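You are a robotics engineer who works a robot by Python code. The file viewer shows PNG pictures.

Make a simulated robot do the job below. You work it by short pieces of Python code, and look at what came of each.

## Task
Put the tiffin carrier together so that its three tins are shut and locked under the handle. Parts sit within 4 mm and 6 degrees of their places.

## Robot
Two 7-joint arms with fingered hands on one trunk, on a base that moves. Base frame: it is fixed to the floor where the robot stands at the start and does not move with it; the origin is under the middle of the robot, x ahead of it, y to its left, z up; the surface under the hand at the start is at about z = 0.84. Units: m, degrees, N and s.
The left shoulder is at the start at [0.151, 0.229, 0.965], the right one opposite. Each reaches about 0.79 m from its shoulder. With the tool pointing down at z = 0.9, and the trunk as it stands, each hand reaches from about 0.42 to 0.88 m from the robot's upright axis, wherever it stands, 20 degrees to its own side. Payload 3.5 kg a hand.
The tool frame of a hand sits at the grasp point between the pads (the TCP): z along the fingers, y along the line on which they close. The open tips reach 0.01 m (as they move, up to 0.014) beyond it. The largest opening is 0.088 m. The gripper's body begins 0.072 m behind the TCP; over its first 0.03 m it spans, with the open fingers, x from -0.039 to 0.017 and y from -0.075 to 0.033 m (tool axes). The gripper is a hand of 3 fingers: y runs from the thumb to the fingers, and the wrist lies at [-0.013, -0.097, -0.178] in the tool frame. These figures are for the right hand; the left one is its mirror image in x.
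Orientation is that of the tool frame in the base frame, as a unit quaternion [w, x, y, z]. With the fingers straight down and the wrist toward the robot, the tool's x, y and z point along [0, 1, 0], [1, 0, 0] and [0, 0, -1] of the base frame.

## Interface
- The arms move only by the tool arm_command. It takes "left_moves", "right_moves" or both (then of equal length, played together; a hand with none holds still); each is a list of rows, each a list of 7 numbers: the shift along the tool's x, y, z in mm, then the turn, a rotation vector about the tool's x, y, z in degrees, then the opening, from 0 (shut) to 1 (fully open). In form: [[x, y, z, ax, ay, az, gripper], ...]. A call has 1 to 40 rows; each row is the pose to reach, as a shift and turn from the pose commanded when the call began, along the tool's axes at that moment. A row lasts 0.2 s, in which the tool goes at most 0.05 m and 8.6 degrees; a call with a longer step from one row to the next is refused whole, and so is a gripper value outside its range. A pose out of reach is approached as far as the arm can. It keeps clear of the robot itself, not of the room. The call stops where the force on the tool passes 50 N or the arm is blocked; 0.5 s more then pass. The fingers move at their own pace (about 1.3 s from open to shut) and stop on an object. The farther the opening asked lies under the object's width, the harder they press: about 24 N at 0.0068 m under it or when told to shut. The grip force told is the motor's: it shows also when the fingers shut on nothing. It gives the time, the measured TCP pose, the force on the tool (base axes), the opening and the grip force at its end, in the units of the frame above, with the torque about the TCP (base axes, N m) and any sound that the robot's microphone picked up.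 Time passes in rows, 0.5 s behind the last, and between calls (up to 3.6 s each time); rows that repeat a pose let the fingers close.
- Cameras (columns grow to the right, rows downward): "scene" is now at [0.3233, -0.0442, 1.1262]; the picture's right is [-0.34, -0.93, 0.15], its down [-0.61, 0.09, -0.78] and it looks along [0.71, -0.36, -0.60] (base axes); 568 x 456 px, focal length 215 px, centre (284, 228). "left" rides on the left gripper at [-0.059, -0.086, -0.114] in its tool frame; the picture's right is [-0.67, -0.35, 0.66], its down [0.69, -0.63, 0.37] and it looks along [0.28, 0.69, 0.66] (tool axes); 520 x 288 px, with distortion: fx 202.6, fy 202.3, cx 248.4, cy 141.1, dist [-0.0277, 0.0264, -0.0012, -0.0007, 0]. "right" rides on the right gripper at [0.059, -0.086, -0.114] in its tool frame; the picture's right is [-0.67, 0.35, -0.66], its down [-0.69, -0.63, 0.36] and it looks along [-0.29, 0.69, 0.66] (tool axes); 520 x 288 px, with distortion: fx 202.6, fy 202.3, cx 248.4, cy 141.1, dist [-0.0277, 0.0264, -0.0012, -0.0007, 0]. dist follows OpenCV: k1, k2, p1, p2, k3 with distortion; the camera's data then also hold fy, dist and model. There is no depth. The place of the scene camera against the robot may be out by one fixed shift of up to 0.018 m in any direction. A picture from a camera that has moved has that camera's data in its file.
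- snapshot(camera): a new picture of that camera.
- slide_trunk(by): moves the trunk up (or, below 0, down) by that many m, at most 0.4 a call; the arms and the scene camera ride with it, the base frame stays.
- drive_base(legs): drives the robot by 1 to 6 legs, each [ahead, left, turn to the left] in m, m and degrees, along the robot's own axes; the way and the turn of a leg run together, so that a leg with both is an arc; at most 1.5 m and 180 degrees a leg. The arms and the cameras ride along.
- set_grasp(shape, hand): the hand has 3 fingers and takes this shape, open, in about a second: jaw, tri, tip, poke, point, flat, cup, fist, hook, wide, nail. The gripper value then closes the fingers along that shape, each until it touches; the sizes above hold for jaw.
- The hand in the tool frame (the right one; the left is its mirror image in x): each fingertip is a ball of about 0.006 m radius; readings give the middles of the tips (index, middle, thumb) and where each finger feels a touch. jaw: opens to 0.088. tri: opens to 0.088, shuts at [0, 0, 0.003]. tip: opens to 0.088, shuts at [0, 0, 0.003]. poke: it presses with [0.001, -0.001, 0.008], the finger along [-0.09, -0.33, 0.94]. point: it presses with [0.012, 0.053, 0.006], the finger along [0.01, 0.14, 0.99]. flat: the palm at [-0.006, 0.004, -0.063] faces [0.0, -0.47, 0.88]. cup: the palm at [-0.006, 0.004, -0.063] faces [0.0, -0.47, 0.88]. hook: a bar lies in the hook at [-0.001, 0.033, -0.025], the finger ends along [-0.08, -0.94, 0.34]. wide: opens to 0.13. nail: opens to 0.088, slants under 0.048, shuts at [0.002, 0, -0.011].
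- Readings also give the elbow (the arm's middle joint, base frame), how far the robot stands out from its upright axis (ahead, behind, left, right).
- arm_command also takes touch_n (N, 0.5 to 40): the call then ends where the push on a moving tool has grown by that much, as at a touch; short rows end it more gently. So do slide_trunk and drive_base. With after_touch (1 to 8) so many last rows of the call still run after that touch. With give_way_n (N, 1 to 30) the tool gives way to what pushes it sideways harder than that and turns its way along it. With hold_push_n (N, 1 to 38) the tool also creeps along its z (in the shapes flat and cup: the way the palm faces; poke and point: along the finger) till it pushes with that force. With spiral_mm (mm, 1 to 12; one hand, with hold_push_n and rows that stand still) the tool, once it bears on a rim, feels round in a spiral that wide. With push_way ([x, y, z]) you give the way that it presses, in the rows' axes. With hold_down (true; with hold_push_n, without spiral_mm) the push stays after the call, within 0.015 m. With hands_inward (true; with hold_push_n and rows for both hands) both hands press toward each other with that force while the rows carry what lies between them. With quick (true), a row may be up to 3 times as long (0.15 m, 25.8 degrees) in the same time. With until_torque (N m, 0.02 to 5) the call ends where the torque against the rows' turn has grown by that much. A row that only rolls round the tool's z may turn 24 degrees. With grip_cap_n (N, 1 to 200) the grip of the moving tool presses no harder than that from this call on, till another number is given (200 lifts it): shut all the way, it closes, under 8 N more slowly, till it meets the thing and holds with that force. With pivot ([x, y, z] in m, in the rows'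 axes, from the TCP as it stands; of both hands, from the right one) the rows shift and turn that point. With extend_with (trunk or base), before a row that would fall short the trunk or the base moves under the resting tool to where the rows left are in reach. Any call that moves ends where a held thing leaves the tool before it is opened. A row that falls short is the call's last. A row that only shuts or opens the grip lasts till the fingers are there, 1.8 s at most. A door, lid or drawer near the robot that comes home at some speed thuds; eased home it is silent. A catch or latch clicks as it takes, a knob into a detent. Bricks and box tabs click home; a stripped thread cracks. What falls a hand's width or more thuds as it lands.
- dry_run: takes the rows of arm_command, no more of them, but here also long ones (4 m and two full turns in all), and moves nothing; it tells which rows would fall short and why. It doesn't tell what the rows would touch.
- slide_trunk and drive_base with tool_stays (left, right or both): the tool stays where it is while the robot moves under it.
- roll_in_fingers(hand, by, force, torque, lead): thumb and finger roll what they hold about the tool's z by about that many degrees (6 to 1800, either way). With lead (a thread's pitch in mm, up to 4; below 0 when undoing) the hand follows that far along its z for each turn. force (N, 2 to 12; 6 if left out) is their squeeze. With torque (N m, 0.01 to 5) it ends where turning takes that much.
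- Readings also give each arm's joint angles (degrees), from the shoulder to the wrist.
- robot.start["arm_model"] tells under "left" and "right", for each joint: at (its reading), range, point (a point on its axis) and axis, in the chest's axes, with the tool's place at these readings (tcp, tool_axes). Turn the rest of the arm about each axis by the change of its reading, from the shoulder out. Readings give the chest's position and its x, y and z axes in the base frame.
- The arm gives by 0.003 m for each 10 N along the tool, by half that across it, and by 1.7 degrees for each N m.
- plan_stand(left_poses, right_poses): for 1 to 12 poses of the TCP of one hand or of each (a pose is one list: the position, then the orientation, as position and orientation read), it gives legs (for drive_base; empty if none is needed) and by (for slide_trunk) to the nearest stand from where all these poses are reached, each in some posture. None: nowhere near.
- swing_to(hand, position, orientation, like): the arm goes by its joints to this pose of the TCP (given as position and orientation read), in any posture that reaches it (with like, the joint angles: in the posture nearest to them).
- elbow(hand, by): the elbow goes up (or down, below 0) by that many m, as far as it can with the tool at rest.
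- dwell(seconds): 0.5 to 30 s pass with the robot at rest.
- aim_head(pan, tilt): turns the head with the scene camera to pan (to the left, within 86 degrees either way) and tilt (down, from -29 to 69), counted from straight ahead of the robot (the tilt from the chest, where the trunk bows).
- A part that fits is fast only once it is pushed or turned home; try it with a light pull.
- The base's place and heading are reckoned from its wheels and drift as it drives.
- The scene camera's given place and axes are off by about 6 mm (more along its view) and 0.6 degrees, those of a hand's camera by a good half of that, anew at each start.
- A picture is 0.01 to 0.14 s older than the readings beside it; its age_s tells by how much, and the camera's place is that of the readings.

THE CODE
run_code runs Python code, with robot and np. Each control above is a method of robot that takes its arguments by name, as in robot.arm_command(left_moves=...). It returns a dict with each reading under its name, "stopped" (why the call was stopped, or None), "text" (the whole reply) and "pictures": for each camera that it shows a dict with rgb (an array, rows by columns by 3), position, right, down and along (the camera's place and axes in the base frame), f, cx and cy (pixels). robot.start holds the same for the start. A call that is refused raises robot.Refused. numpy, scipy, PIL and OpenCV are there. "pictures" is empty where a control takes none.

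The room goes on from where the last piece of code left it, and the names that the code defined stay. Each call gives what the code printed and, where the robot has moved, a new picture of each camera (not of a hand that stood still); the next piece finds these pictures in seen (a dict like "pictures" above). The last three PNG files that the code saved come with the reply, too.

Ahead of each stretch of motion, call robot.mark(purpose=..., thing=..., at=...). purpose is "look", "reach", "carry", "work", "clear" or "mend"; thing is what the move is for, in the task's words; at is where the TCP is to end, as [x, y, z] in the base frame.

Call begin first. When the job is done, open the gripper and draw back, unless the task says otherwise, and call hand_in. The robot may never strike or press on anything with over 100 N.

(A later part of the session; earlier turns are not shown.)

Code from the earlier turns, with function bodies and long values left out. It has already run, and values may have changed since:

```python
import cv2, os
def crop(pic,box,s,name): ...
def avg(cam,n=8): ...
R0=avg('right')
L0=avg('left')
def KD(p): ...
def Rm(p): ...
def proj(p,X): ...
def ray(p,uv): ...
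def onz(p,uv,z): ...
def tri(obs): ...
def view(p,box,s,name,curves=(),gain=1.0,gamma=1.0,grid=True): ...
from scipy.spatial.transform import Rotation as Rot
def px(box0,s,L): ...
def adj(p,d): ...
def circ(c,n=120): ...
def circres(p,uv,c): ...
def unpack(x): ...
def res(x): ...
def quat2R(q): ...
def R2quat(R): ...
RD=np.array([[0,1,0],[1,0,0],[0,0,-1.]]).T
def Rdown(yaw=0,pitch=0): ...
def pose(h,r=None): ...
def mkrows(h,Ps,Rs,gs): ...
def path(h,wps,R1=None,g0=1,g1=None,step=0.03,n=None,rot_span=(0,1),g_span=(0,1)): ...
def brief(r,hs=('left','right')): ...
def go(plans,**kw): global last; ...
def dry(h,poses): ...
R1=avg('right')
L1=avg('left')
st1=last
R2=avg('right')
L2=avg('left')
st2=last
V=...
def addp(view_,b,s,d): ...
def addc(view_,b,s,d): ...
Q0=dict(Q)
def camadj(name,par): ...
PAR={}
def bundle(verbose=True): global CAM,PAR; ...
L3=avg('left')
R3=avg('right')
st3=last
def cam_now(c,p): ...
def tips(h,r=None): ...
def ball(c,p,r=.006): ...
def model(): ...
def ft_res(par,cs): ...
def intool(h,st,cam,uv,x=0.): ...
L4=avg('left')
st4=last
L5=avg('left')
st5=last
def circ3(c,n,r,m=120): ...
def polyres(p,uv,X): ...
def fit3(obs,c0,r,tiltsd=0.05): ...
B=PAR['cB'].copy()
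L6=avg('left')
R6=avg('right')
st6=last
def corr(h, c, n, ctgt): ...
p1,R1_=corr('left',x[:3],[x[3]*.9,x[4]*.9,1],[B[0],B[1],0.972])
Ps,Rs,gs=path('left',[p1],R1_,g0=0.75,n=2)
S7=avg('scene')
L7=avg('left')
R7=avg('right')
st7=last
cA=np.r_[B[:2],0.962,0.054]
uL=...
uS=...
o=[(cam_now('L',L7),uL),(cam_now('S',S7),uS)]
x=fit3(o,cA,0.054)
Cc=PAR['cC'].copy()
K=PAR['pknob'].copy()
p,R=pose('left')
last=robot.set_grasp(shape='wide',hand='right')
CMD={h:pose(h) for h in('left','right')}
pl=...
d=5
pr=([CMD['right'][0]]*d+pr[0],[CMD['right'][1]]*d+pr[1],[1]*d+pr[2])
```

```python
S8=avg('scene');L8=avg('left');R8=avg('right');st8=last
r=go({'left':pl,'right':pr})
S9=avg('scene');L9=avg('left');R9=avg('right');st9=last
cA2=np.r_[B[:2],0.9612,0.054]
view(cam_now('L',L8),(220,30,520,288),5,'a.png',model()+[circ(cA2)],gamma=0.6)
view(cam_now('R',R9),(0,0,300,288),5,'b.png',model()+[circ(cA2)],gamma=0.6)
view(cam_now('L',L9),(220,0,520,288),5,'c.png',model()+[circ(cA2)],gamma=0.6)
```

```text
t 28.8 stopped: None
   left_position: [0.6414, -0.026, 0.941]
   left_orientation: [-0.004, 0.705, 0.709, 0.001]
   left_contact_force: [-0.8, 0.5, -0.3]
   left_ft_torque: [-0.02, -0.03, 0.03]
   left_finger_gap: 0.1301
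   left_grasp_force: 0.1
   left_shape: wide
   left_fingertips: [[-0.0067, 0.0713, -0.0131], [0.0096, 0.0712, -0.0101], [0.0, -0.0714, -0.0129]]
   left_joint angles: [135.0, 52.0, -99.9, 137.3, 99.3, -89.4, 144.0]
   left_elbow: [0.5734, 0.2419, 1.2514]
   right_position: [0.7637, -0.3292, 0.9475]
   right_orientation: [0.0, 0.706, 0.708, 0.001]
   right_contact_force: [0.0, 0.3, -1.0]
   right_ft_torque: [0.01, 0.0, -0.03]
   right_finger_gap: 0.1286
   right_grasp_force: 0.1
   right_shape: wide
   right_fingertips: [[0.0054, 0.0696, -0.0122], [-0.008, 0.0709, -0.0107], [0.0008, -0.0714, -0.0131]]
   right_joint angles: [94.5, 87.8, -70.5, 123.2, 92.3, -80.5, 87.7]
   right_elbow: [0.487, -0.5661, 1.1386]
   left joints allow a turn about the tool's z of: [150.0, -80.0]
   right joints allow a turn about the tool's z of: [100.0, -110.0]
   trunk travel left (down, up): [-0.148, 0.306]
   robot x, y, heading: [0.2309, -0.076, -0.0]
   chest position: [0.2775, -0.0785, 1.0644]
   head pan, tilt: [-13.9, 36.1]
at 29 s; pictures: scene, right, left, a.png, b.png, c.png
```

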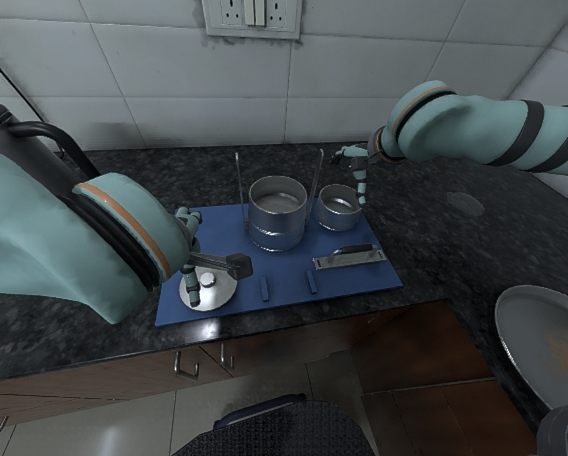

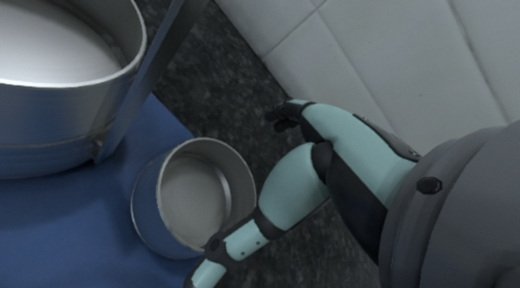

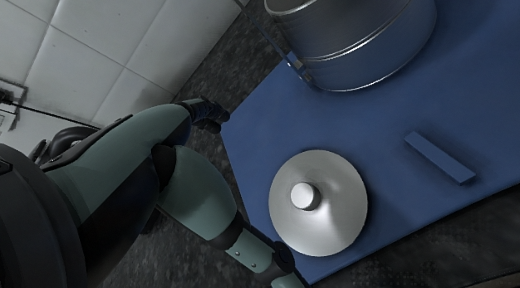

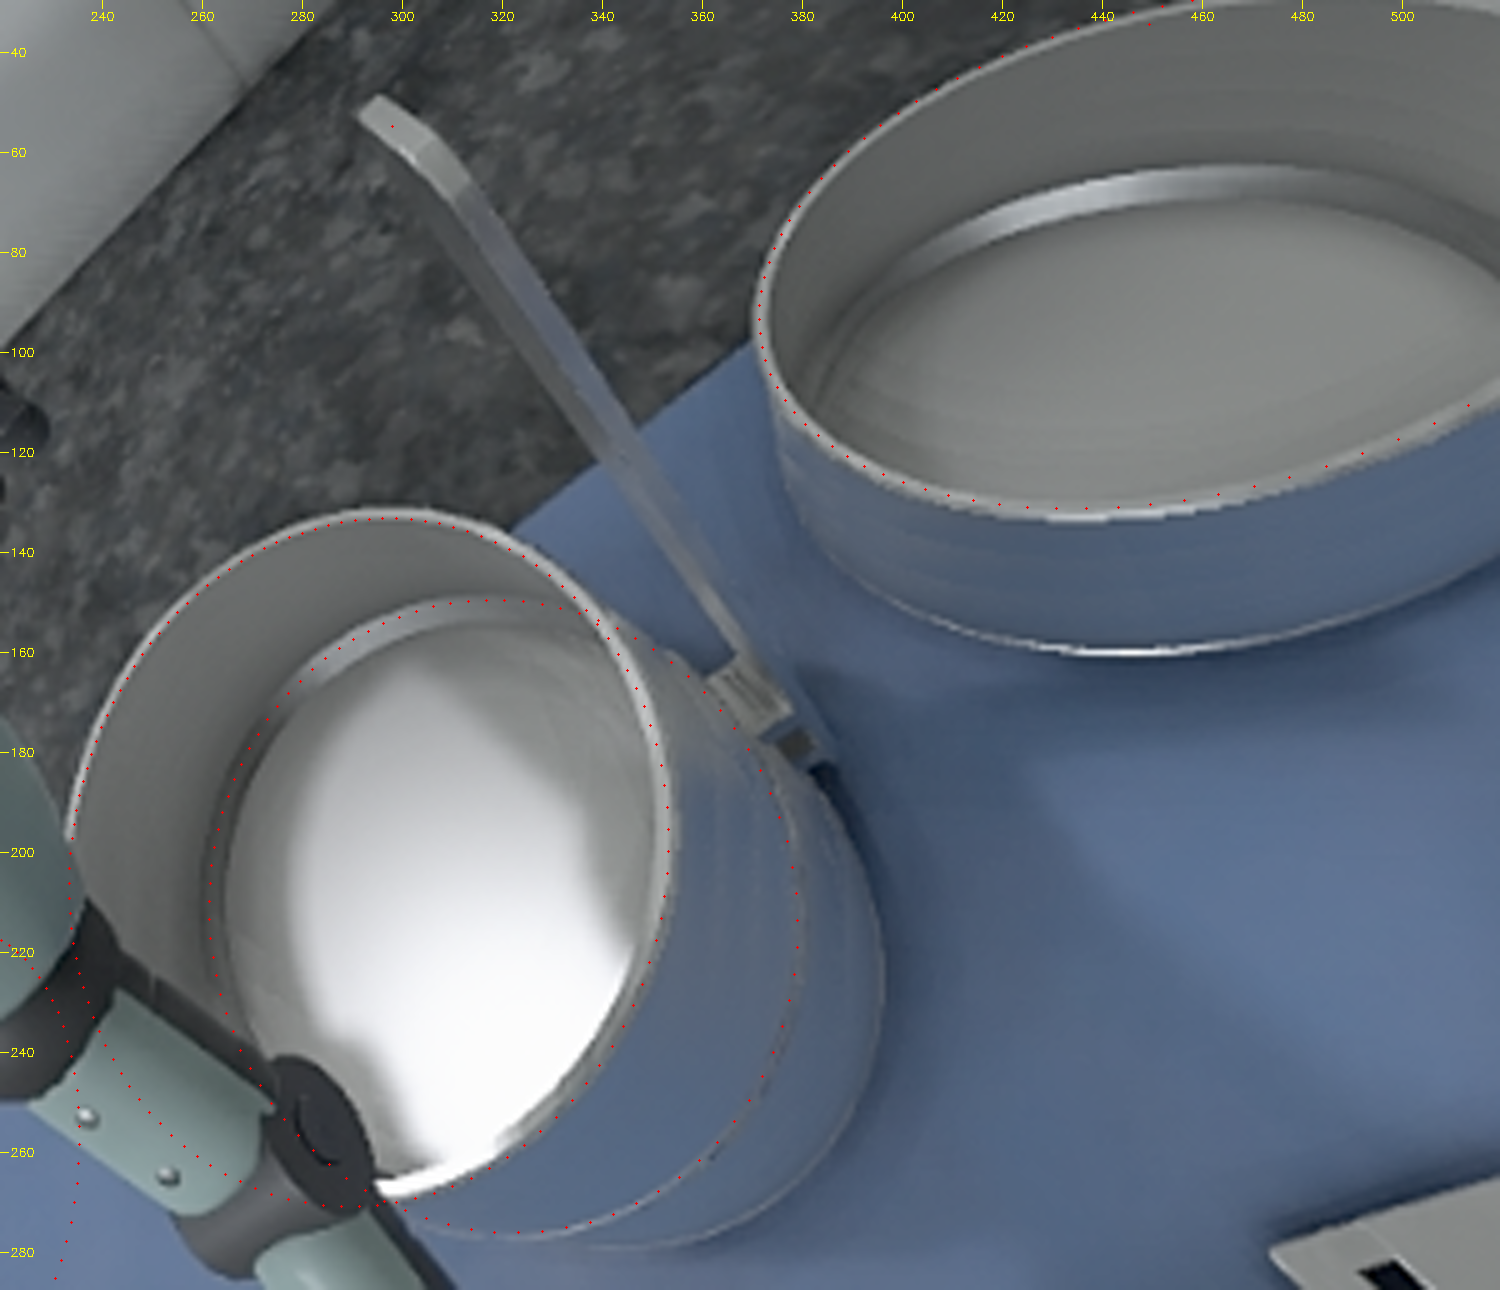

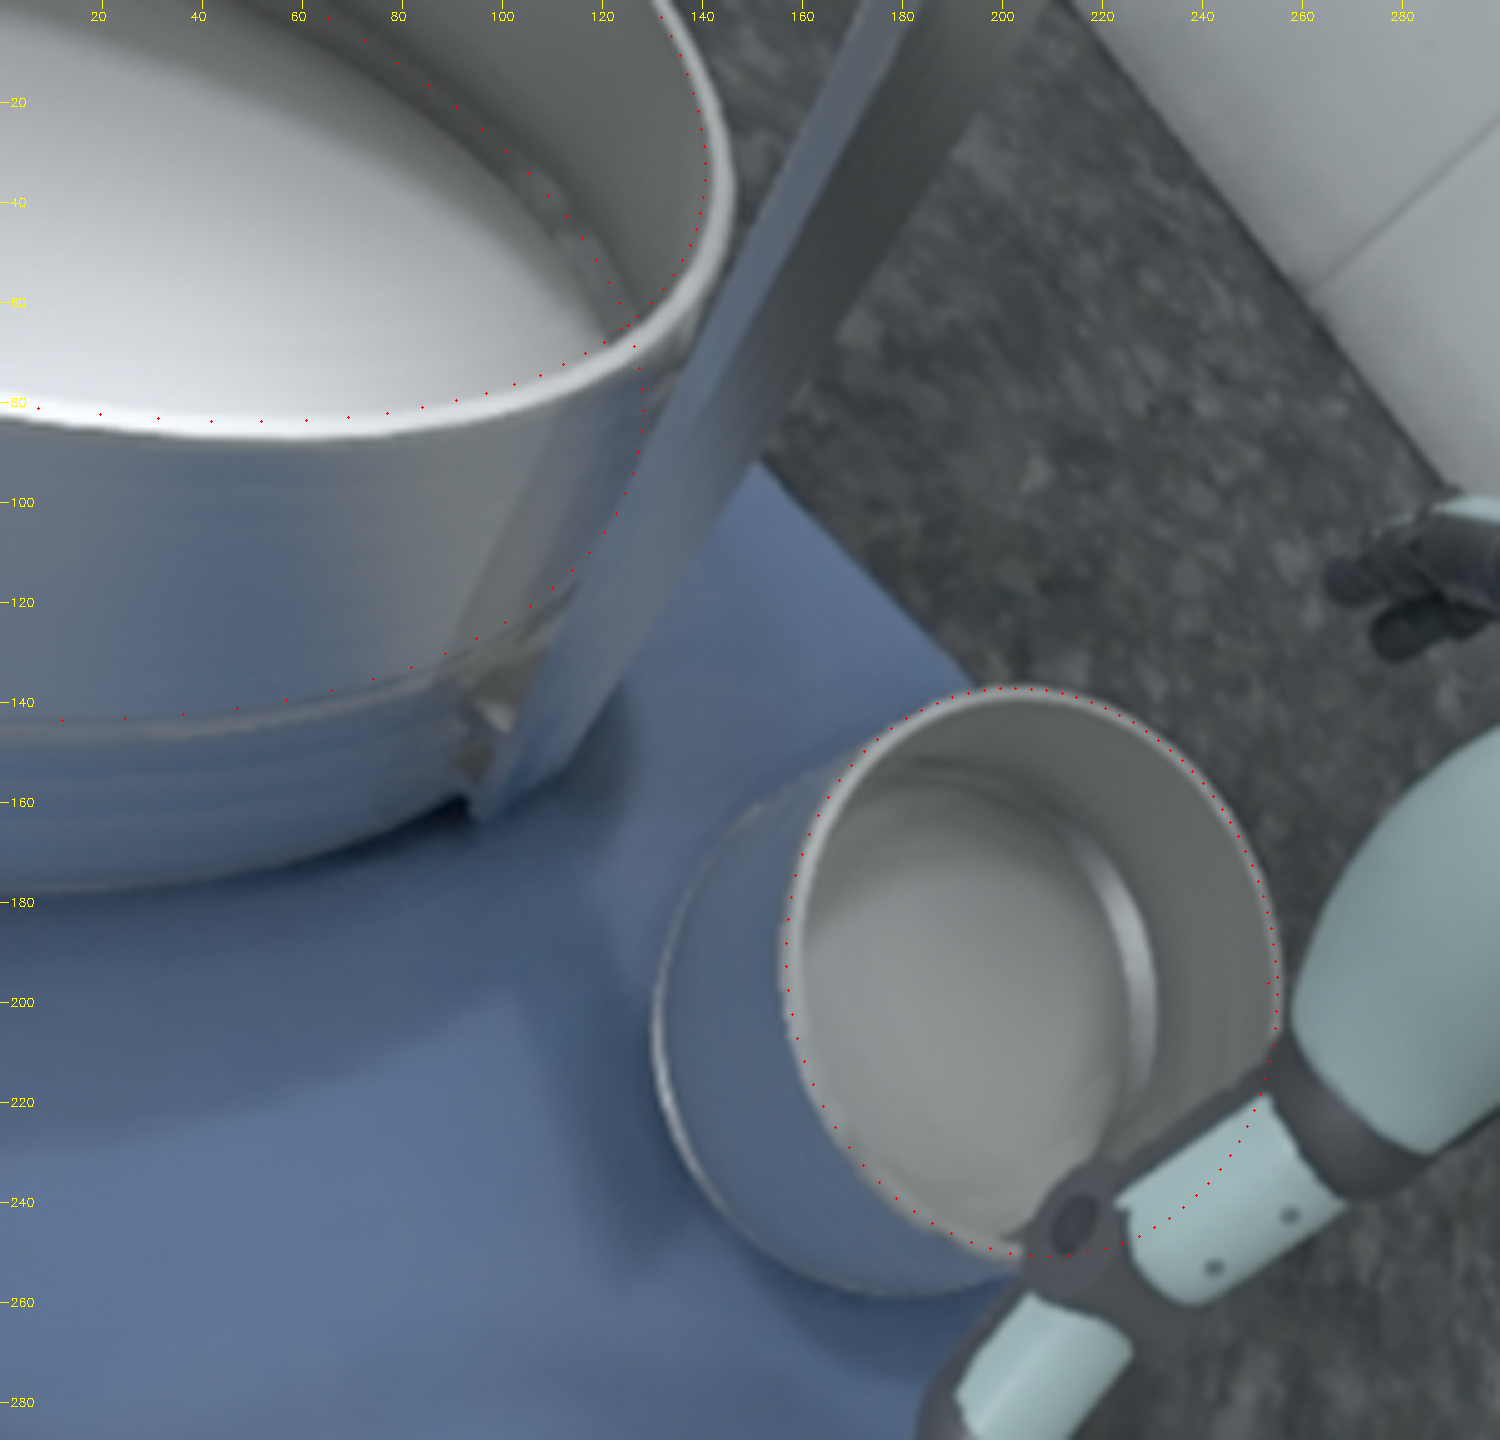

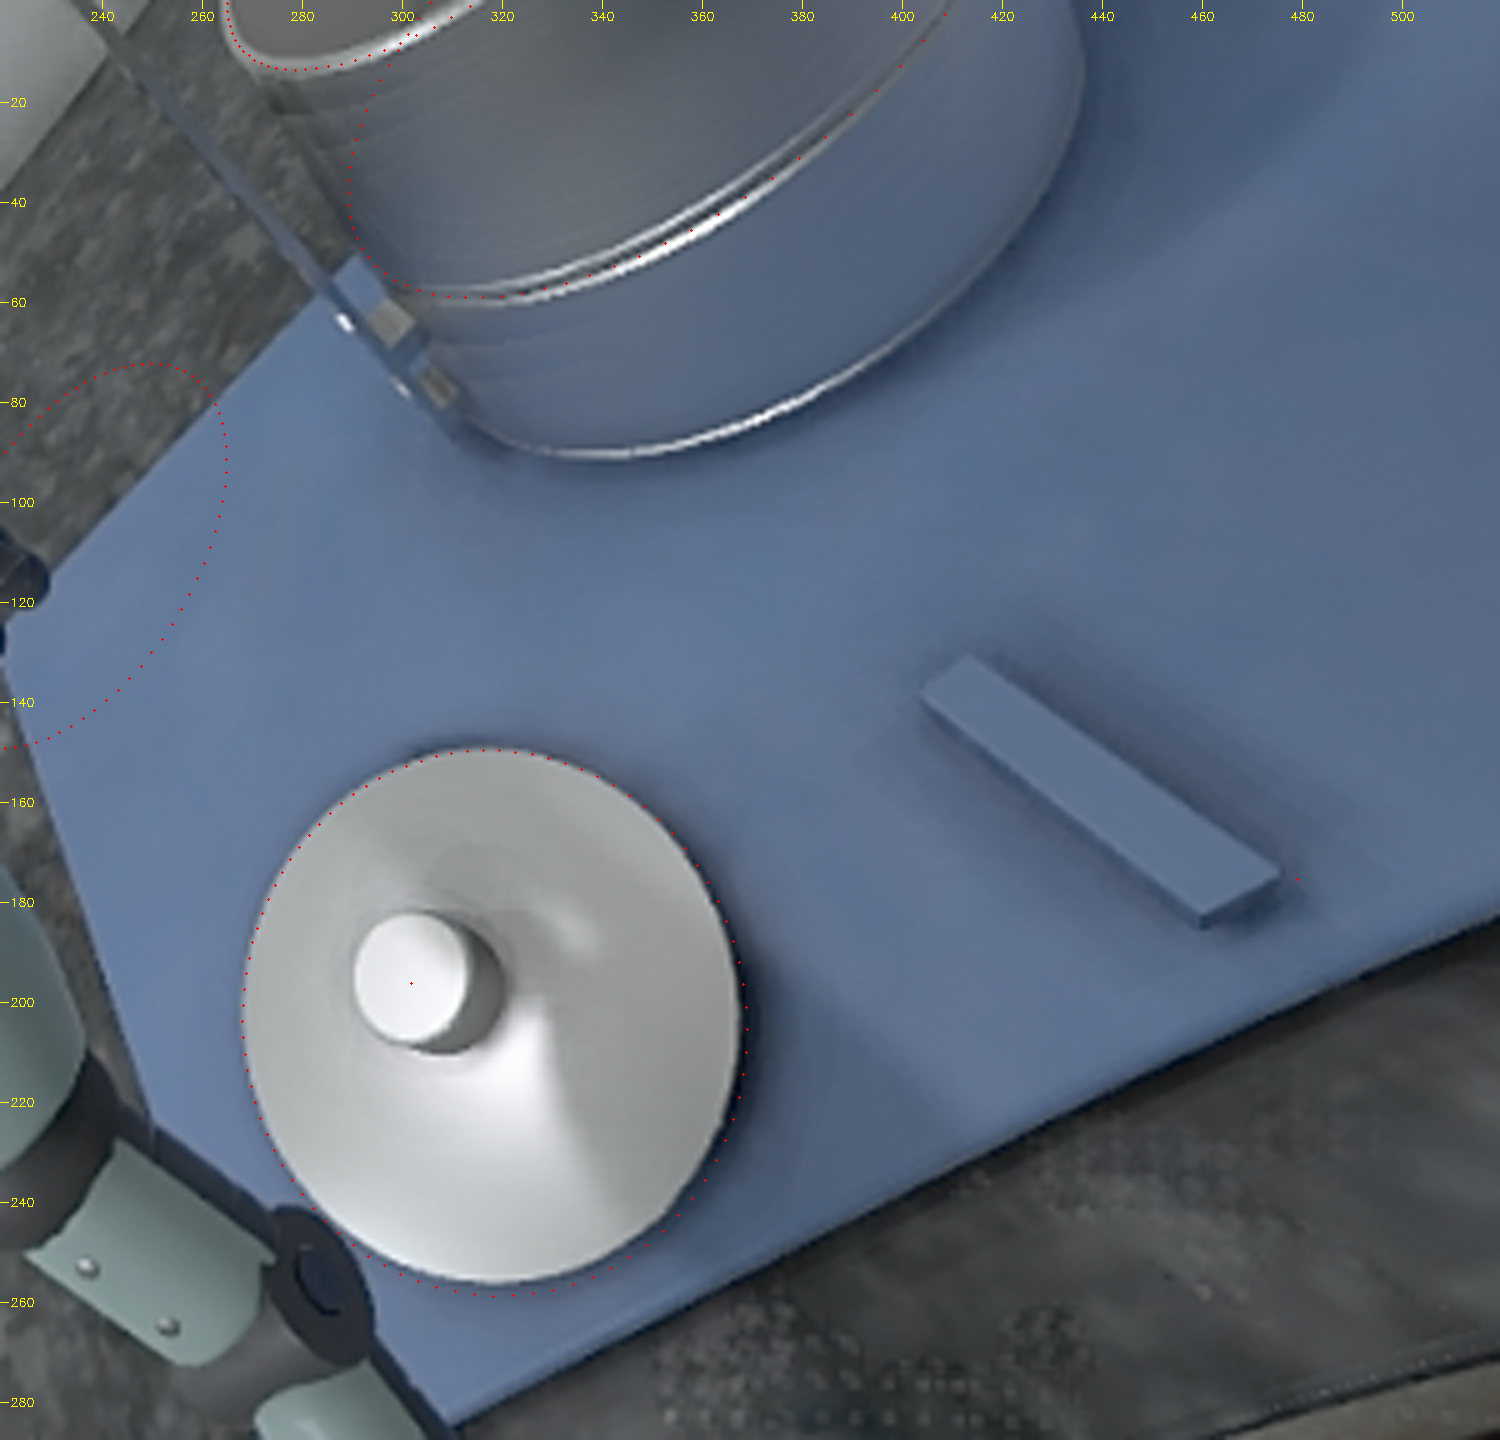

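```python
V.update(L8=('L',L8,1),R9=('R',R9,1),L9=('L',L9,1),S9=('S',S9,1),L6=('L',L6,1))
Q0['A2']=cA2
addc('L8',(220,30),5,dict(A2=[(70,830),(100,730),(170,620),(270,542),(390,514),(500,538),(600,612),(650,715),(664,830),(650,950),(590,1070),(490,1155),(400,1189)],
  C=[(761,320),(790,220),(870,135),(1000,58),(1150,15),(790,410),(880,474),(1000,508),(1100,514),(1250,492),(1400,440),(1480,402)]))
addp('L8',(220,30),5,dict(tipR=(393,125)))
addc('R9',(0,0),5,dict(A2=[(30,412),(150,425),(300,429),(450,410),(600,365),(690,290),(724,190),(705,80),(668,10)],
  C=[(793,960),(810,860),(865,760),(940,708),(1020,692),(1110,715),(1195,780),(1255,880),(1275,1000),(810,1060),(870,1165),(950,1230),(1010,1250)]))
addc('L9',(220,0),5,dict(lid=[(245,1015),(270,905),(340,805),(420,760),(490,749),(590,775),(675,845),(725,935),(740,1025),(720,1135),(660,1220),(580,1268),(500,1283),(410,1265),(320,1205),(265,1115)],
  A2=[(226,10),(245,55),(300,73),(380,57),(460,15)]))
addp('L9',(220,0),5,dict(knob=(411,978),blkL=(1278,872)))
bundle()
view(cam_now('S',S9),(220,140,380,270),8,'a.png',model(),gamma=0.6)
```

```text
cost 102.55492727373529 506 worst [('clid', 'L2', 1.16), ('blkR', 'R0', 0.8), ('matNR', 'R0', 0.72), ('cB', 'L3', 0.7), ('matNR', 'S2', 0.65), ('matNL', 'S2', 0.64)]
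mS [ 0.0002  0.0003 -0.008  -0.0081  0.0107  0.0028] +- [0.0035 0.003  0.0029 0.0027 0.0029 0.002 ]
mR [ 0.0016 -0.     -0.0032 -0.0036  0.001  -0.0013] +- [0.0005 0.0006 0.0011 0.0021 0.0019 0.0018]
mL [-0.0011 -0.0013  0.005  -0.0027 -0.002   0.0048] +- [0.0005 0.0006 0.0011 0.002  0.0018 0.0017]
shift [-0.004   0.0068 -0.0079] +- [0.0027 0.0035 0.003 ]
drift [ 0.004  -0.0026 -0.0005] +- [0.0008 0.0007 0.002 ]
pknob [ 0.641  -0.0256  0.8753] +- [0.0012 0.0007 0.0015]
pslotL [ 0.6397 -0.2429  0.8556] +- [0.0013 0.0008 0.0016]
pslotR [ 0.6313 -0.383   0.8556] +- [0.0011 0.0009 0.0016]
ptipL [ 0.7541 -0.107   1.0483] +- [0.0013 0.0007 0.0011]
ptipR [ 0.7433 -0.2468  1.0486] +- [0.0011 0.0005 0.001 ]
pmatNL [0.5879 0.0626 0.85  ] +- [0.0015 0.0011 0.0018]
pmatNR [ 0.5604 -0.3955  0.8501] +- [0.0014 0.0015 0.0018]
pblkL [ 0.5854 -0.1267  0.8622] +- [0.001  0.0006 0.0014]
pblkR [ 0.5801 -0.216   0.8623] +- [0.0012 0.0008 0.0015]
pmatFR [ 0.8284 -0.4121  0.85  ] +- [0.0018 0.0013 0.0019]
pmatFL [0.855  0.0481 0.85  ] +- [0.0021 0.0013 0.0019]
cA [ 0.7741 -0.02    0.9081  0.0542] +- [0.0012 0.0006 0.0012 0.0002]
cB [ 0.7473 -0.1767  0.9082  0.0592] +- [0.0011 0.0005 0.0011 0.0002]
cC [ 0.7649 -0.3325  0.9078  0.0494] +- [0.0011 0.0005 0.0011 0.0002]
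clid [ 0.6413 -0.0257  0.8579  0.0514] +- [0.0011 0.0006 0.0012 0.0002]
cA2 [ 0.7482 -0.1771  0.9609  0.0542] +- [0.0011 0.0004 0.001  0.0002]
at 29 s; pictures: a.png
```

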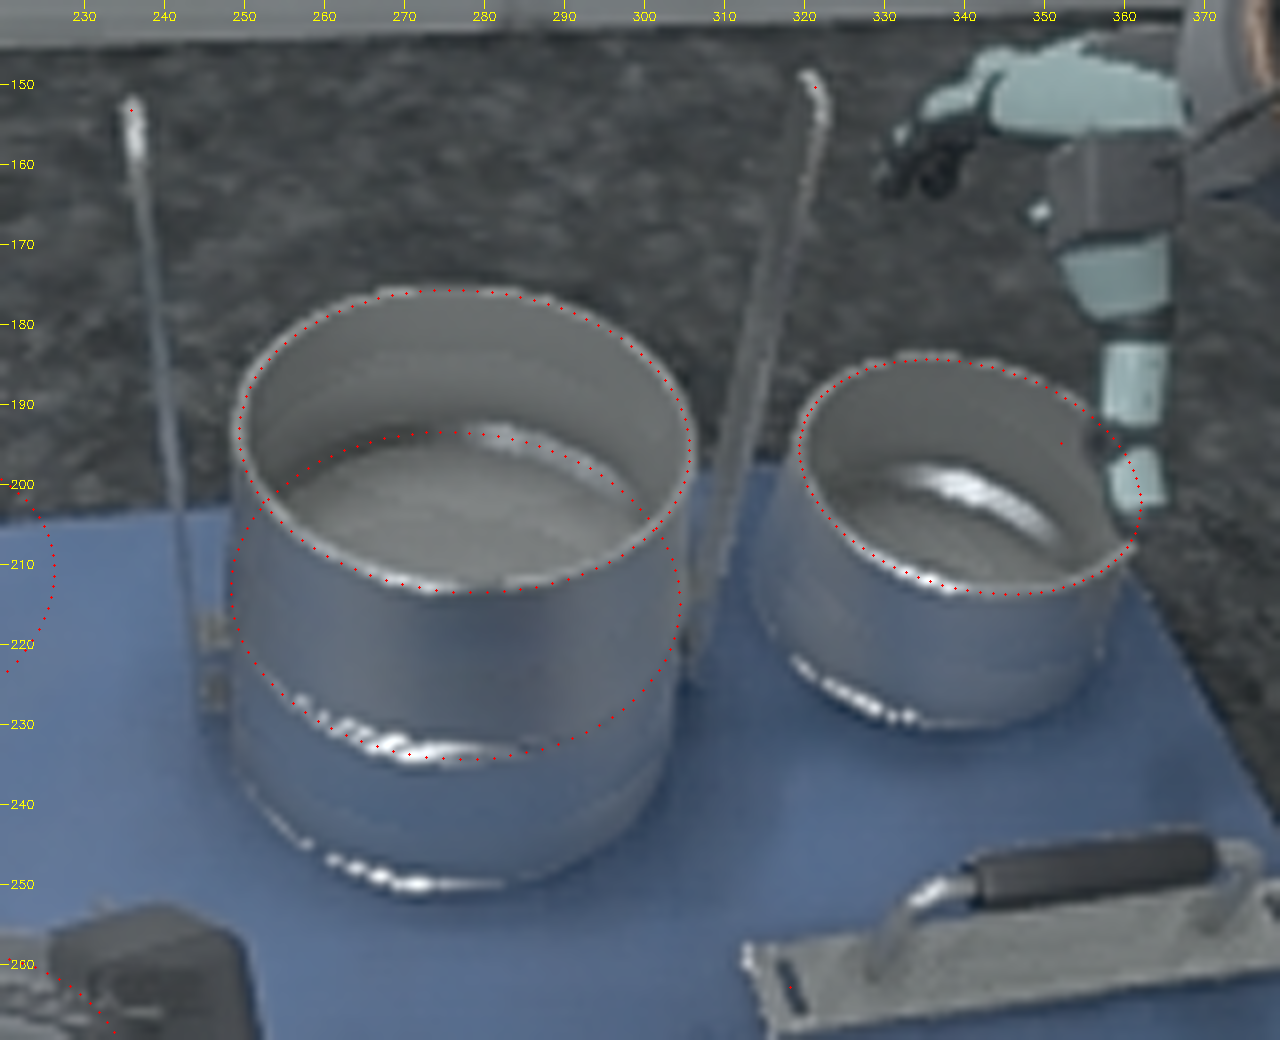

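```python
Cc=PAR['cC'].copy()
tgt=np.array([Cc[0]-0.0005,Cc[1]+0.001,0.895])
robot.mark(purpose='reach',thing='top tin',at=list(tgt))
CMD['right']=(CMD['right'][0],RD)
Ps,Rs,gs=path('right',[[tgt[0],tgt[1],0.925],tgt],RD,g0=1,g1=0.92,step=0.016)
Ps+=[Ps[-1]]*3;Rs+=[RD]*3;gs+=[0.68]*3
r=go({'right':(Ps,Rs,gs)},grip_cap_n=16)
if len(r.get('right_touch',[]))==3 and 0.09<r['right_finger_gap']<0.105:
    robot.mark(purpose='carry',thing='top tin',at=[0.748,-0.177,1.003])
    r=go({'right':path('right',[[tgt[0],tgt[1],0.918]],RD,g0=0.68,n=4)})
S10=avg('scene');R10=avg('right');st10=last
p,R=pose('right'); c=np.r_[p+[0,-.001,.012],Cc[3]]
view(cam_now('R',R10),(90,60,350,288),5,'a.png',[circ(c)],gamma=0.6)
```

```text
t 31.6 stopped: None
   right_position: [0.7642, -0.3292, 0.8978]
   right_orientation: [0.002, 0.706, 0.708, 0.005]
   right_contact_force: [0.2, 0.4, 3.6]
   right_mean force: [0.55, -0.02, 2.81]
   right_ft_torque: [0.0, -0.19, 0.03]
   right_finger_gap: 0.0972
   right_grasp_force: 8.1
   right_shape: wide
   right_fingertips: [[0.0045, 0.0541, 0.0004], [-0.0091, 0.053, 0.0015], [0.0013, -0.0571, -0.0028]]
   right_touch: [[0.0048, 0.047, -0.0105], [-0.0093, 0.0486, 0.0024], [0.0011, -0.0522, -0.008]]
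   right_joint angles: [88.6, 85.7, -73.7, 124.0, 81.1, -75.0, 90.7]
   right_elbow: [0.4907, -0.569, 1.1236]
   right joints allow a turn about the tool's z of: [60.0, -120.0]
   trunk travel left (down, up): [-0.148, 0.306]
   robot x, y, heading: [0.2309, -0.076, -0.0]
   chest position: [0.2764, -0.0767, 1.067]
   head pan, tilt: [-13.9, 36.1]
t 32.9 stopped: None
   right_position: [0.7639, -0.3285, 0.9192]
   right_orientation: [0.0, 0.707, 0.707, 0.002]
   right_contact_force: [-0.3, -0.4, -1.8]
   right_ft_torque: [0.04, -0.03, 0.0]
   right_finger_gap: 0.0961
   right_grasp_force: 15.9
   right_shape: wide
   right_fingertips: [[0.0045, 0.0537, -0.0004], [-0.0091, 0.053, 0.0015], [0.0016, -0.0557, -0.0024]]
   right_touch: [[0.0053, 0.0479, -0.0098], [-0.0093, 0.0502, 0.0017], [0.0007, -0.0507, -0.0077]]
   right_joint angles: [91.3, 86.5, -72.6, 123.7, 86.2, -77.3, 89.4]
   right_elbow: [0.4871, -0.5714, 1.1301]
   right joints allow a turn about the tool's z of: [60.0, -120.0]
   trunk travel left (down, up): [-0.148, 0.306]
   robot x, y, heading: [0.2309, -0.076, -0.0]
   chest position: [0.2778, -0.0783, 1.0669]
   head pan, tilt: [-13.9, 36.1]
at 33 s; pictures: scene, right, a.png
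```

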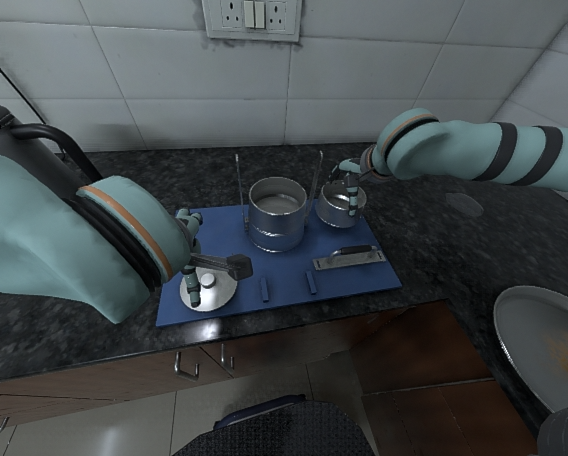

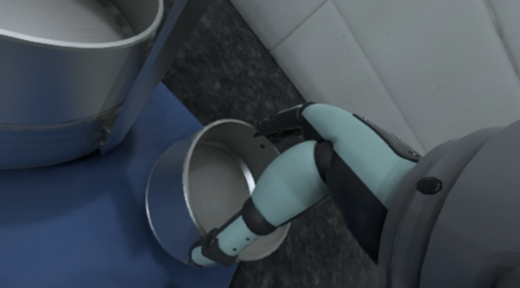

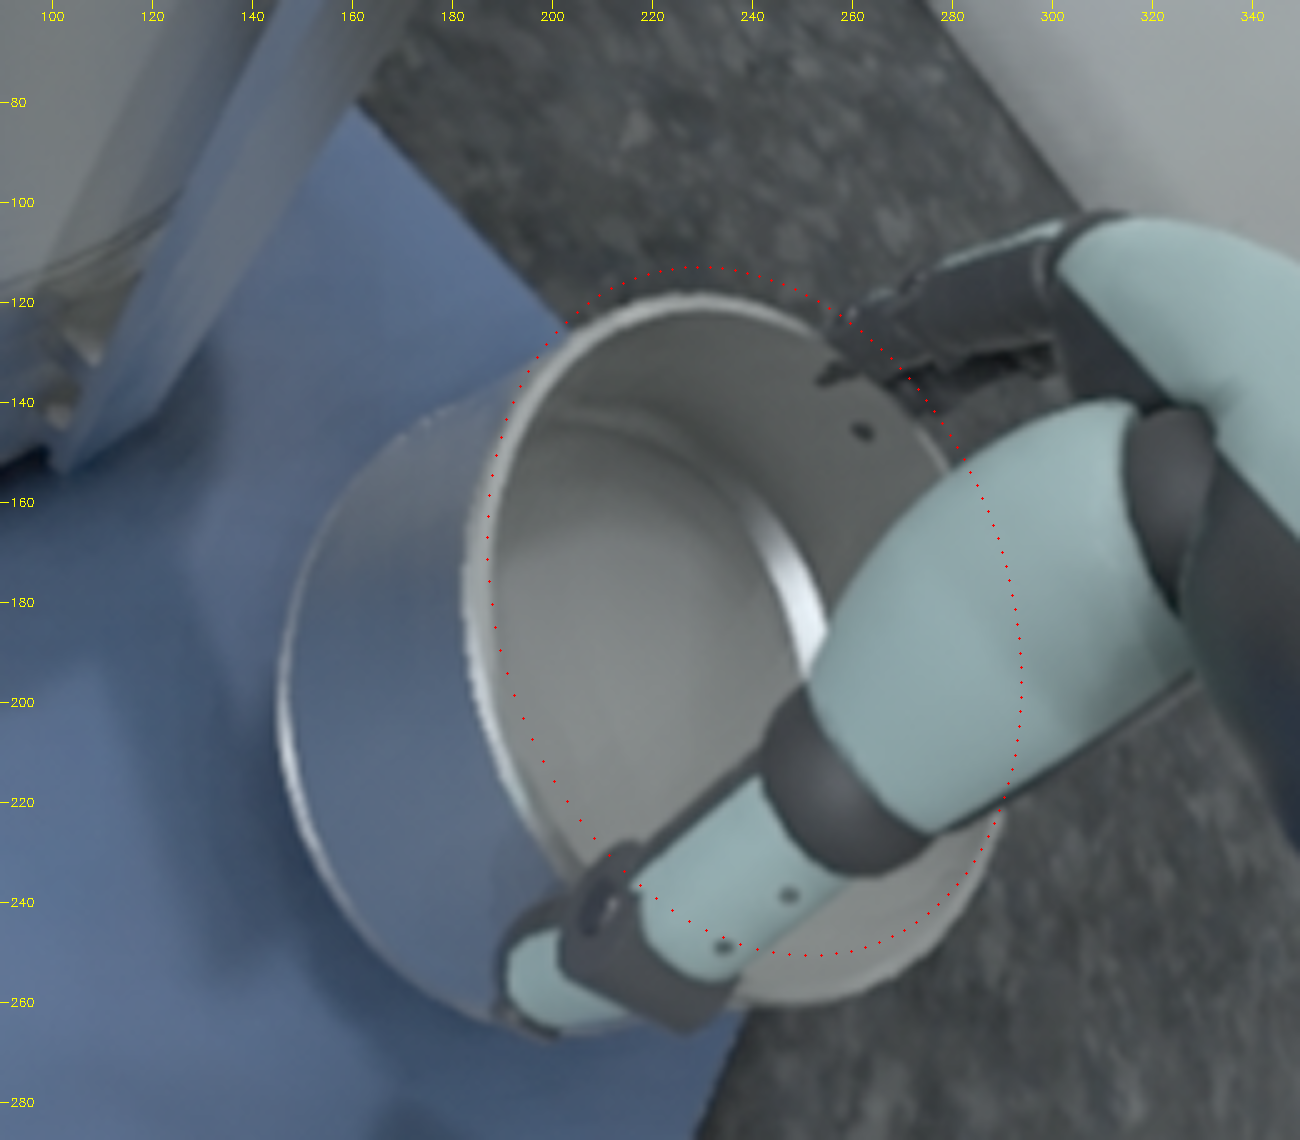

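```python
uR=px((90,60),5,[(800,325),(700,300),(620,315),(550,368),(497,460),(477,580),(487,710),(530,820),(925,435),(995,830),(950,925),(870,980),(780,1000)])
x=fit3([(cam_now('R',R10),uR)],c,Cc[3]); p,R=pose('right',st10); inC=(x[:3]-p)@R; print(inC)
A2=PAR['cA2'].copy()
CMD['right']=pose('right')
t,Rt=corr('right',x[:3],[x[3]*.6,x[4]*.6,1],[A2[0]-0.0004,A2[1]+0.0002,1.030]); print(t)
robot.mark(purpose='carry',thing='top tin',at=[t[0],t[1],1.004])
wp=[[0.764,-0.33,1.06],[0.762,-0.322,1.105],[0.758,-0.283,1.125],[0.752,-0.22,1.125],[t[0],t[1]-0.004,1.108],[t[0],t[1],1.075],t]
pl=path('right',wp,Rt,g0=0.68,step=0.028); print(len(pl[0]))
d=robot.dry_run(right_moves=mkrows('right',*pl))['text']; print(d)
if d.startswith('every'):
    r=go({'right':pl})
    S11=avg('scene');L11=avg('left');R11=avg('right');st11=last
    p,R=pose('right'); cC=np.r_[p+R@inC,Cc[3]]
    view(cam_now('R',R11),(90,60,350,288),5,'a.png',[circ(cC),(circ(A2),(0,255,0))],gamma=0.6)
    view(cam_now('S',S11),(200,120,360,270),8,'b.png',[circ(cC),(circ(A2),(0,255,0))],gamma=0.6)
```

```text
centre [ 0.7598 -0.3321  0.9287] tilt deg [-0.6496 -0.1935] rms px 0.36476355066341515
[-0.0036 -0.0041 -0.0095]
[ 0.7519 -0.1733  1.0205]
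21
every row is in reach
right fingertips at the last pose, as now bent (base frame): [[0.805, -0.168, 1.021], [0.805, -0.182, 1.019], [0.696, -0.172, 1.023]]
t 37.7 stopped: None
   right_position: [0.7513, -0.1718, 1.0213]
   right_orientation: [0.0, 0.707, 0.707, -0.002]
   right_contact_force: [0.4, -0.4, -1.9]
   right_ft_torque: [0.0, -0.01, 0.0]
   right_finger_gap: 0.0953
   right_grasp_force: 16.0
   right_shape: wide
   right_fingertips: [[0.0046, 0.0534, 0.0012], [-0.0091, 0.053, 0.0015], [0.0011, -0.0541, -0.0008]]
   right_touch: [[0.0058, 0.0481, -0.0073], [-0.0086, 0.0497, 0.0029], [0.0008, -0.0507, -0.0059]]
   right_joint angles: [118.2, 63.0, -76.2, 116.4, 108.4, -101.2, 112.9]
   right_elbow: [0.5769, -0.4613, 1.1901]
   right joints allow a turn about the tool's z of: [80.0, -120.0]
   trunk travel left (down, up): [-0.148, 0.306]
   robot x, y, heading: [0.2309, -0.076, -0.0]
   chest position: [0.2803, -0.0774, 1.0626]
   head pan, tilt: [-13.9, 36.1]
at 38 s; pictures: scene, right, a.png, b.png
```

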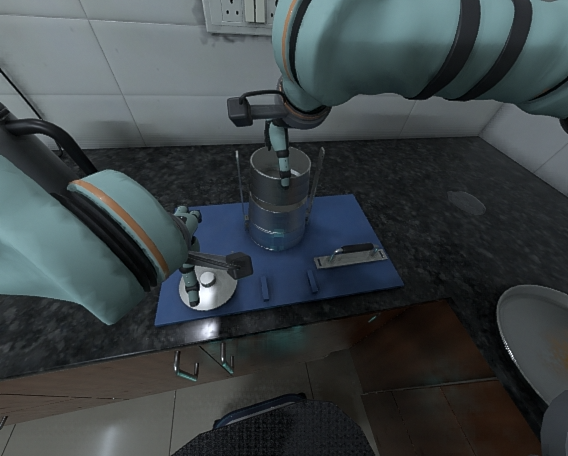

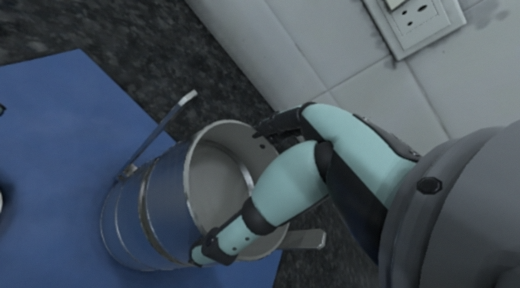

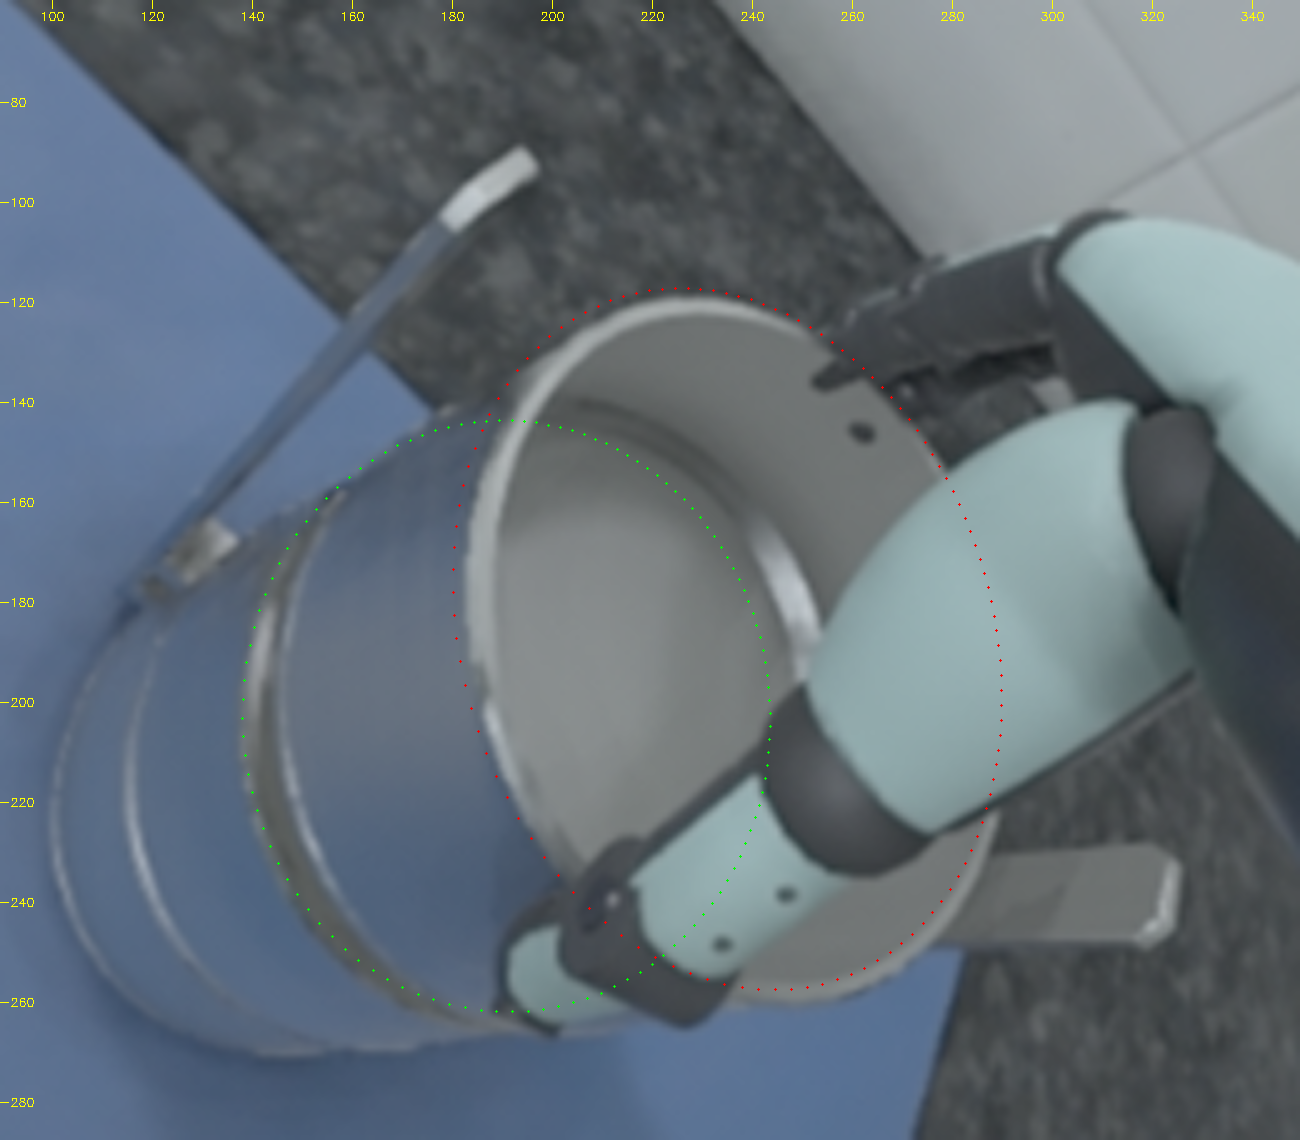

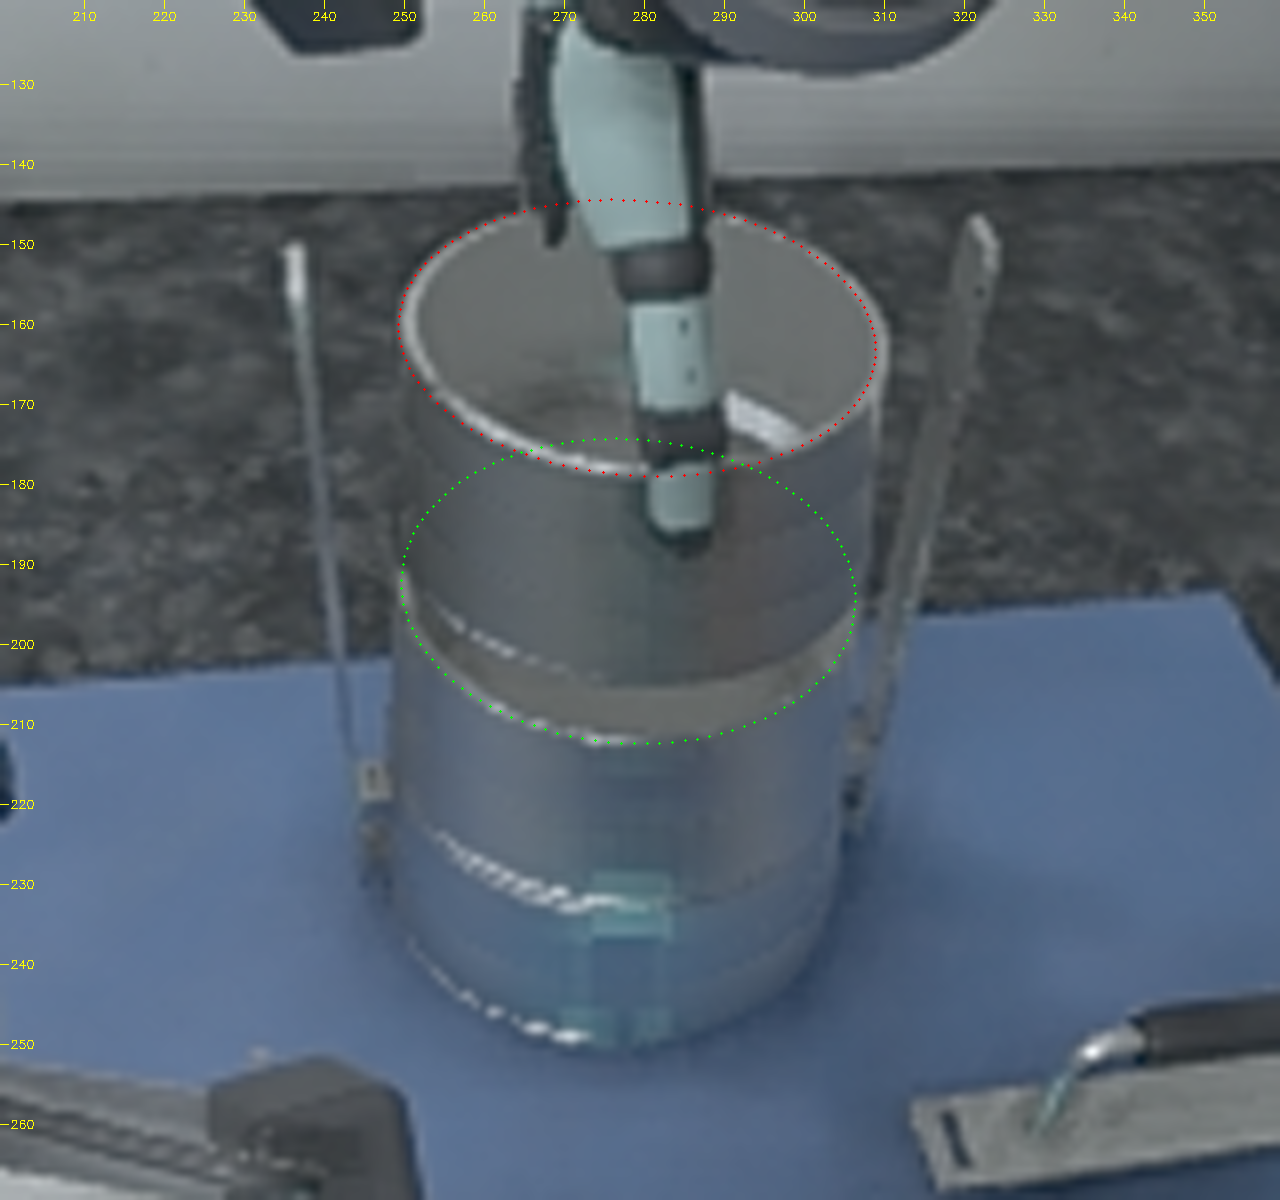

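```python
def ortho(M): U,_,Vt=np.linalg.svd(M); return U@Vt
def rel(h,st,cam):
    p,R=pose(h,st); return (cam['position']-p)@R, ortho(Rm(cam))@R
for h,prs in (('right',[(robot.start,R0),(st1,R1),(st2,R2),(st9,R9),(st10,R10),(st11,R11)]),('left',[(robot.start,L0),(st1,L1),(st2,L2),(st3,L3),(st4,L4),(st5,L5),(st6,L6),(st7,L7),(st8,L8),(st9,L9),(st11,L11)])):
    for st,cm in prs:
        a,b=rel(h,st,cm); 
        s='' 
        if h in st['pictures']: s=rel(h,st,st['pictures'][h])[0]
        print(h,a,b[2],s)
```

```text
right [ 0.0587 -0.0837 -0.1128] [-0.2865  0.6938  0.6607] [ 0.0587 -0.0837 -0.1128]
right [ 0.0589 -0.0845 -0.1118] [-0.285   0.695   0.6602] 
right [ 0.0593 -0.0858 -0.1152] [-0.2848  0.6948  0.6604] 
right [ 0.0579 -0.0855 -0.1129] [-0.2847  0.6945  0.6608] 
right [ 0.0591 -0.0858 -0.1136] [-0.2841  0.695   0.6605] 
right [ 0.056  -0.0856 -0.1139] [-0.2828  0.6951  0.6609] 
left [-0.0586 -0.0861 -0.1142] [0.2861 0.6961 0.6584] [-0.0586 -0.0861 -0.1142]
left [-0.0596 -0.0852 -0.1138] [0.2857 0.6945 0.6603] 
left [-0.0589 -0.0866 -0.1138] [0.2847 0.6956 0.6596] 
left [-0.0594 -0.0869 -0.1138] [0.2884 0.6933 0.6604] 
left [-0.0585 -0.0872 -0.1146] [0.2843 0.6959 0.6595] 
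left [-0.059  -0.0869 -0.1121] [0.2855 0.6948 0.6601] 
left [-0.0581 -0.0866 -0.1116] [0.2866 0.6932 0.6613] 
left [-0.0602 -0.0859 -0.1127] [0.285  0.6934 0.6617] 
left [-0.0589 -0.085  -0.1133] [0.2869 0.6931 0.6613] 
left [-0.0574 -0.0863 -0.1122] [0.2831 0.6972 0.6586] 
left [-0.0574 -0.0864 -0.1123] [0.2871 0.6953 0.6588]
at 38 s; pictures: none, as the robot has not moved
```

```python
for st,cm in [(st2,R2),(st3,R3),(st6,R6),(st7,R7),(st8,R8)]: print(st['right_position'],cm['position'],cm['along'],st['right_joint angles'])
for st,cm in [(st9,L9),(st11,L11)]: print(st['left_position'],cm['position'],cm['along'])
def shift(a,b,box):
    x0,y0,x1,y1=box; f=lambda p:np.float32(np.mean(p['rgb'],2)[y0:y1,x0:x1])
    W=np.eye(2,3,dtype=np.float32); cv2.findTransformECC(f(a),f(b),W,cv2.MOTION_TRANSLATION); return W[:,2]
X=np.array([PAR['pslotR']])
for cm in (R3,R6,R7,R8): print(shift(R2,cm,(10,215,100,288)),proj(cam_now('R',cm),X)-proj(cam_now('R',R2),X))
X=np.array([PAR['pknob']]); print(shift(L9,L11,(270,150,370,260)),proj(cam_now('L',L11),X)-proj(cam_now('L',L9),X))
for k in PAR:
    if k[0]=='n': print(k,PAR[k])
```

```text
[0.7147, -0.3891, 1.2513] [ 0.6285 -0.3302  1.3664] [ 0.697  -0.2819 -0.6592] [135.1, 87.5, -67.0, 90.6, 143.3, -127.7, 81.1]
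[0.7145, -0.3889, 1.2516] [ 0.6283 -0.33    1.3666] [ 0.6973 -0.282  -0.6589] [135.2, 87.5, -67.0, 90.6, 143.4, -127.8, 81.2]
[0.714, -0.3905, 1.2519] [ 0.6289 -0.3304  1.3652] [ 0.6963 -0.2817 -0.6601] [135.3, 87.4, -67.0, 90.6, 143.5, -127.9, 81.4]
[0.7139, -0.3904, 1.2519] [ 0.6288 -0.3303  1.3652] [ 0.6963 -0.2817 -0.6601] [135.3, 87.4, -67.0, 90.6, 143.4, -127.9, 81.3]
[0.714, -0.3905, 1.2519] [ 0.6289 -0.3304  1.3652] [ 0.6963 -0.2817 -0.6601] [135.3, 87.4, -67.0, 90.6, 143.4, -127.9, 81.3]
[0.6414, -0.026, 0.941] [ 0.5559 -0.0847  1.0532] [ 0.6928  0.2917 -0.6596]
[0.6413, -0.0255, 0.9411] [ 0.5557 -0.0839  1.0535] [ 0.6909  0.2939 -0.6606]
[0.0639 0.0536] [[0.0585 0.0429]]
[-0.0339  0.1248] [[0.2347 0.0154]]
[0.1782 0.1195] [[ 0.3316 -0.0425]]
[-0.0138  0.1301] [[0.2338 0.0019]]
[ 0.3331 -0.2816] [[ 0.602  -1.2421]]
nS0 [-0.0001 -0.0001 -0.0001 -0.0003 -0.0001  0.0004]
nR0 [ 0.0001 -0.     -0.      0.0001 -0.0002 -0.0001]
nL0 [ 0.0001 -0.     -0.0001 -0.      0.0004 -0.0002]
nS2 [0.0002 0.     0.0001 0.     0.0004 0.0001]
nR2 [ 0.0001  0.0002 -0.     -0.0007  0.0001 -0.0001]
nL2 [ 0.0002  0.0002  0.0003  0.     -0.0003  0.0003]
nL3 [ 0.0001 -0.0002  0.0011 -0.0005 -0.0004  0.0007]
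nL8 [-0.0001 -0.0002  0.0002  0.0003  0.0001 -0.0009]
nR9 [-0.0001 -0.0001 -0.0002  0.0004  0.0001  0.    ]
nL9 [-0.0002  0.0003 -0.0015 -0.0006  0.0001  0.0004]
at 38 s; pictures: none, as the robot has not moved
```

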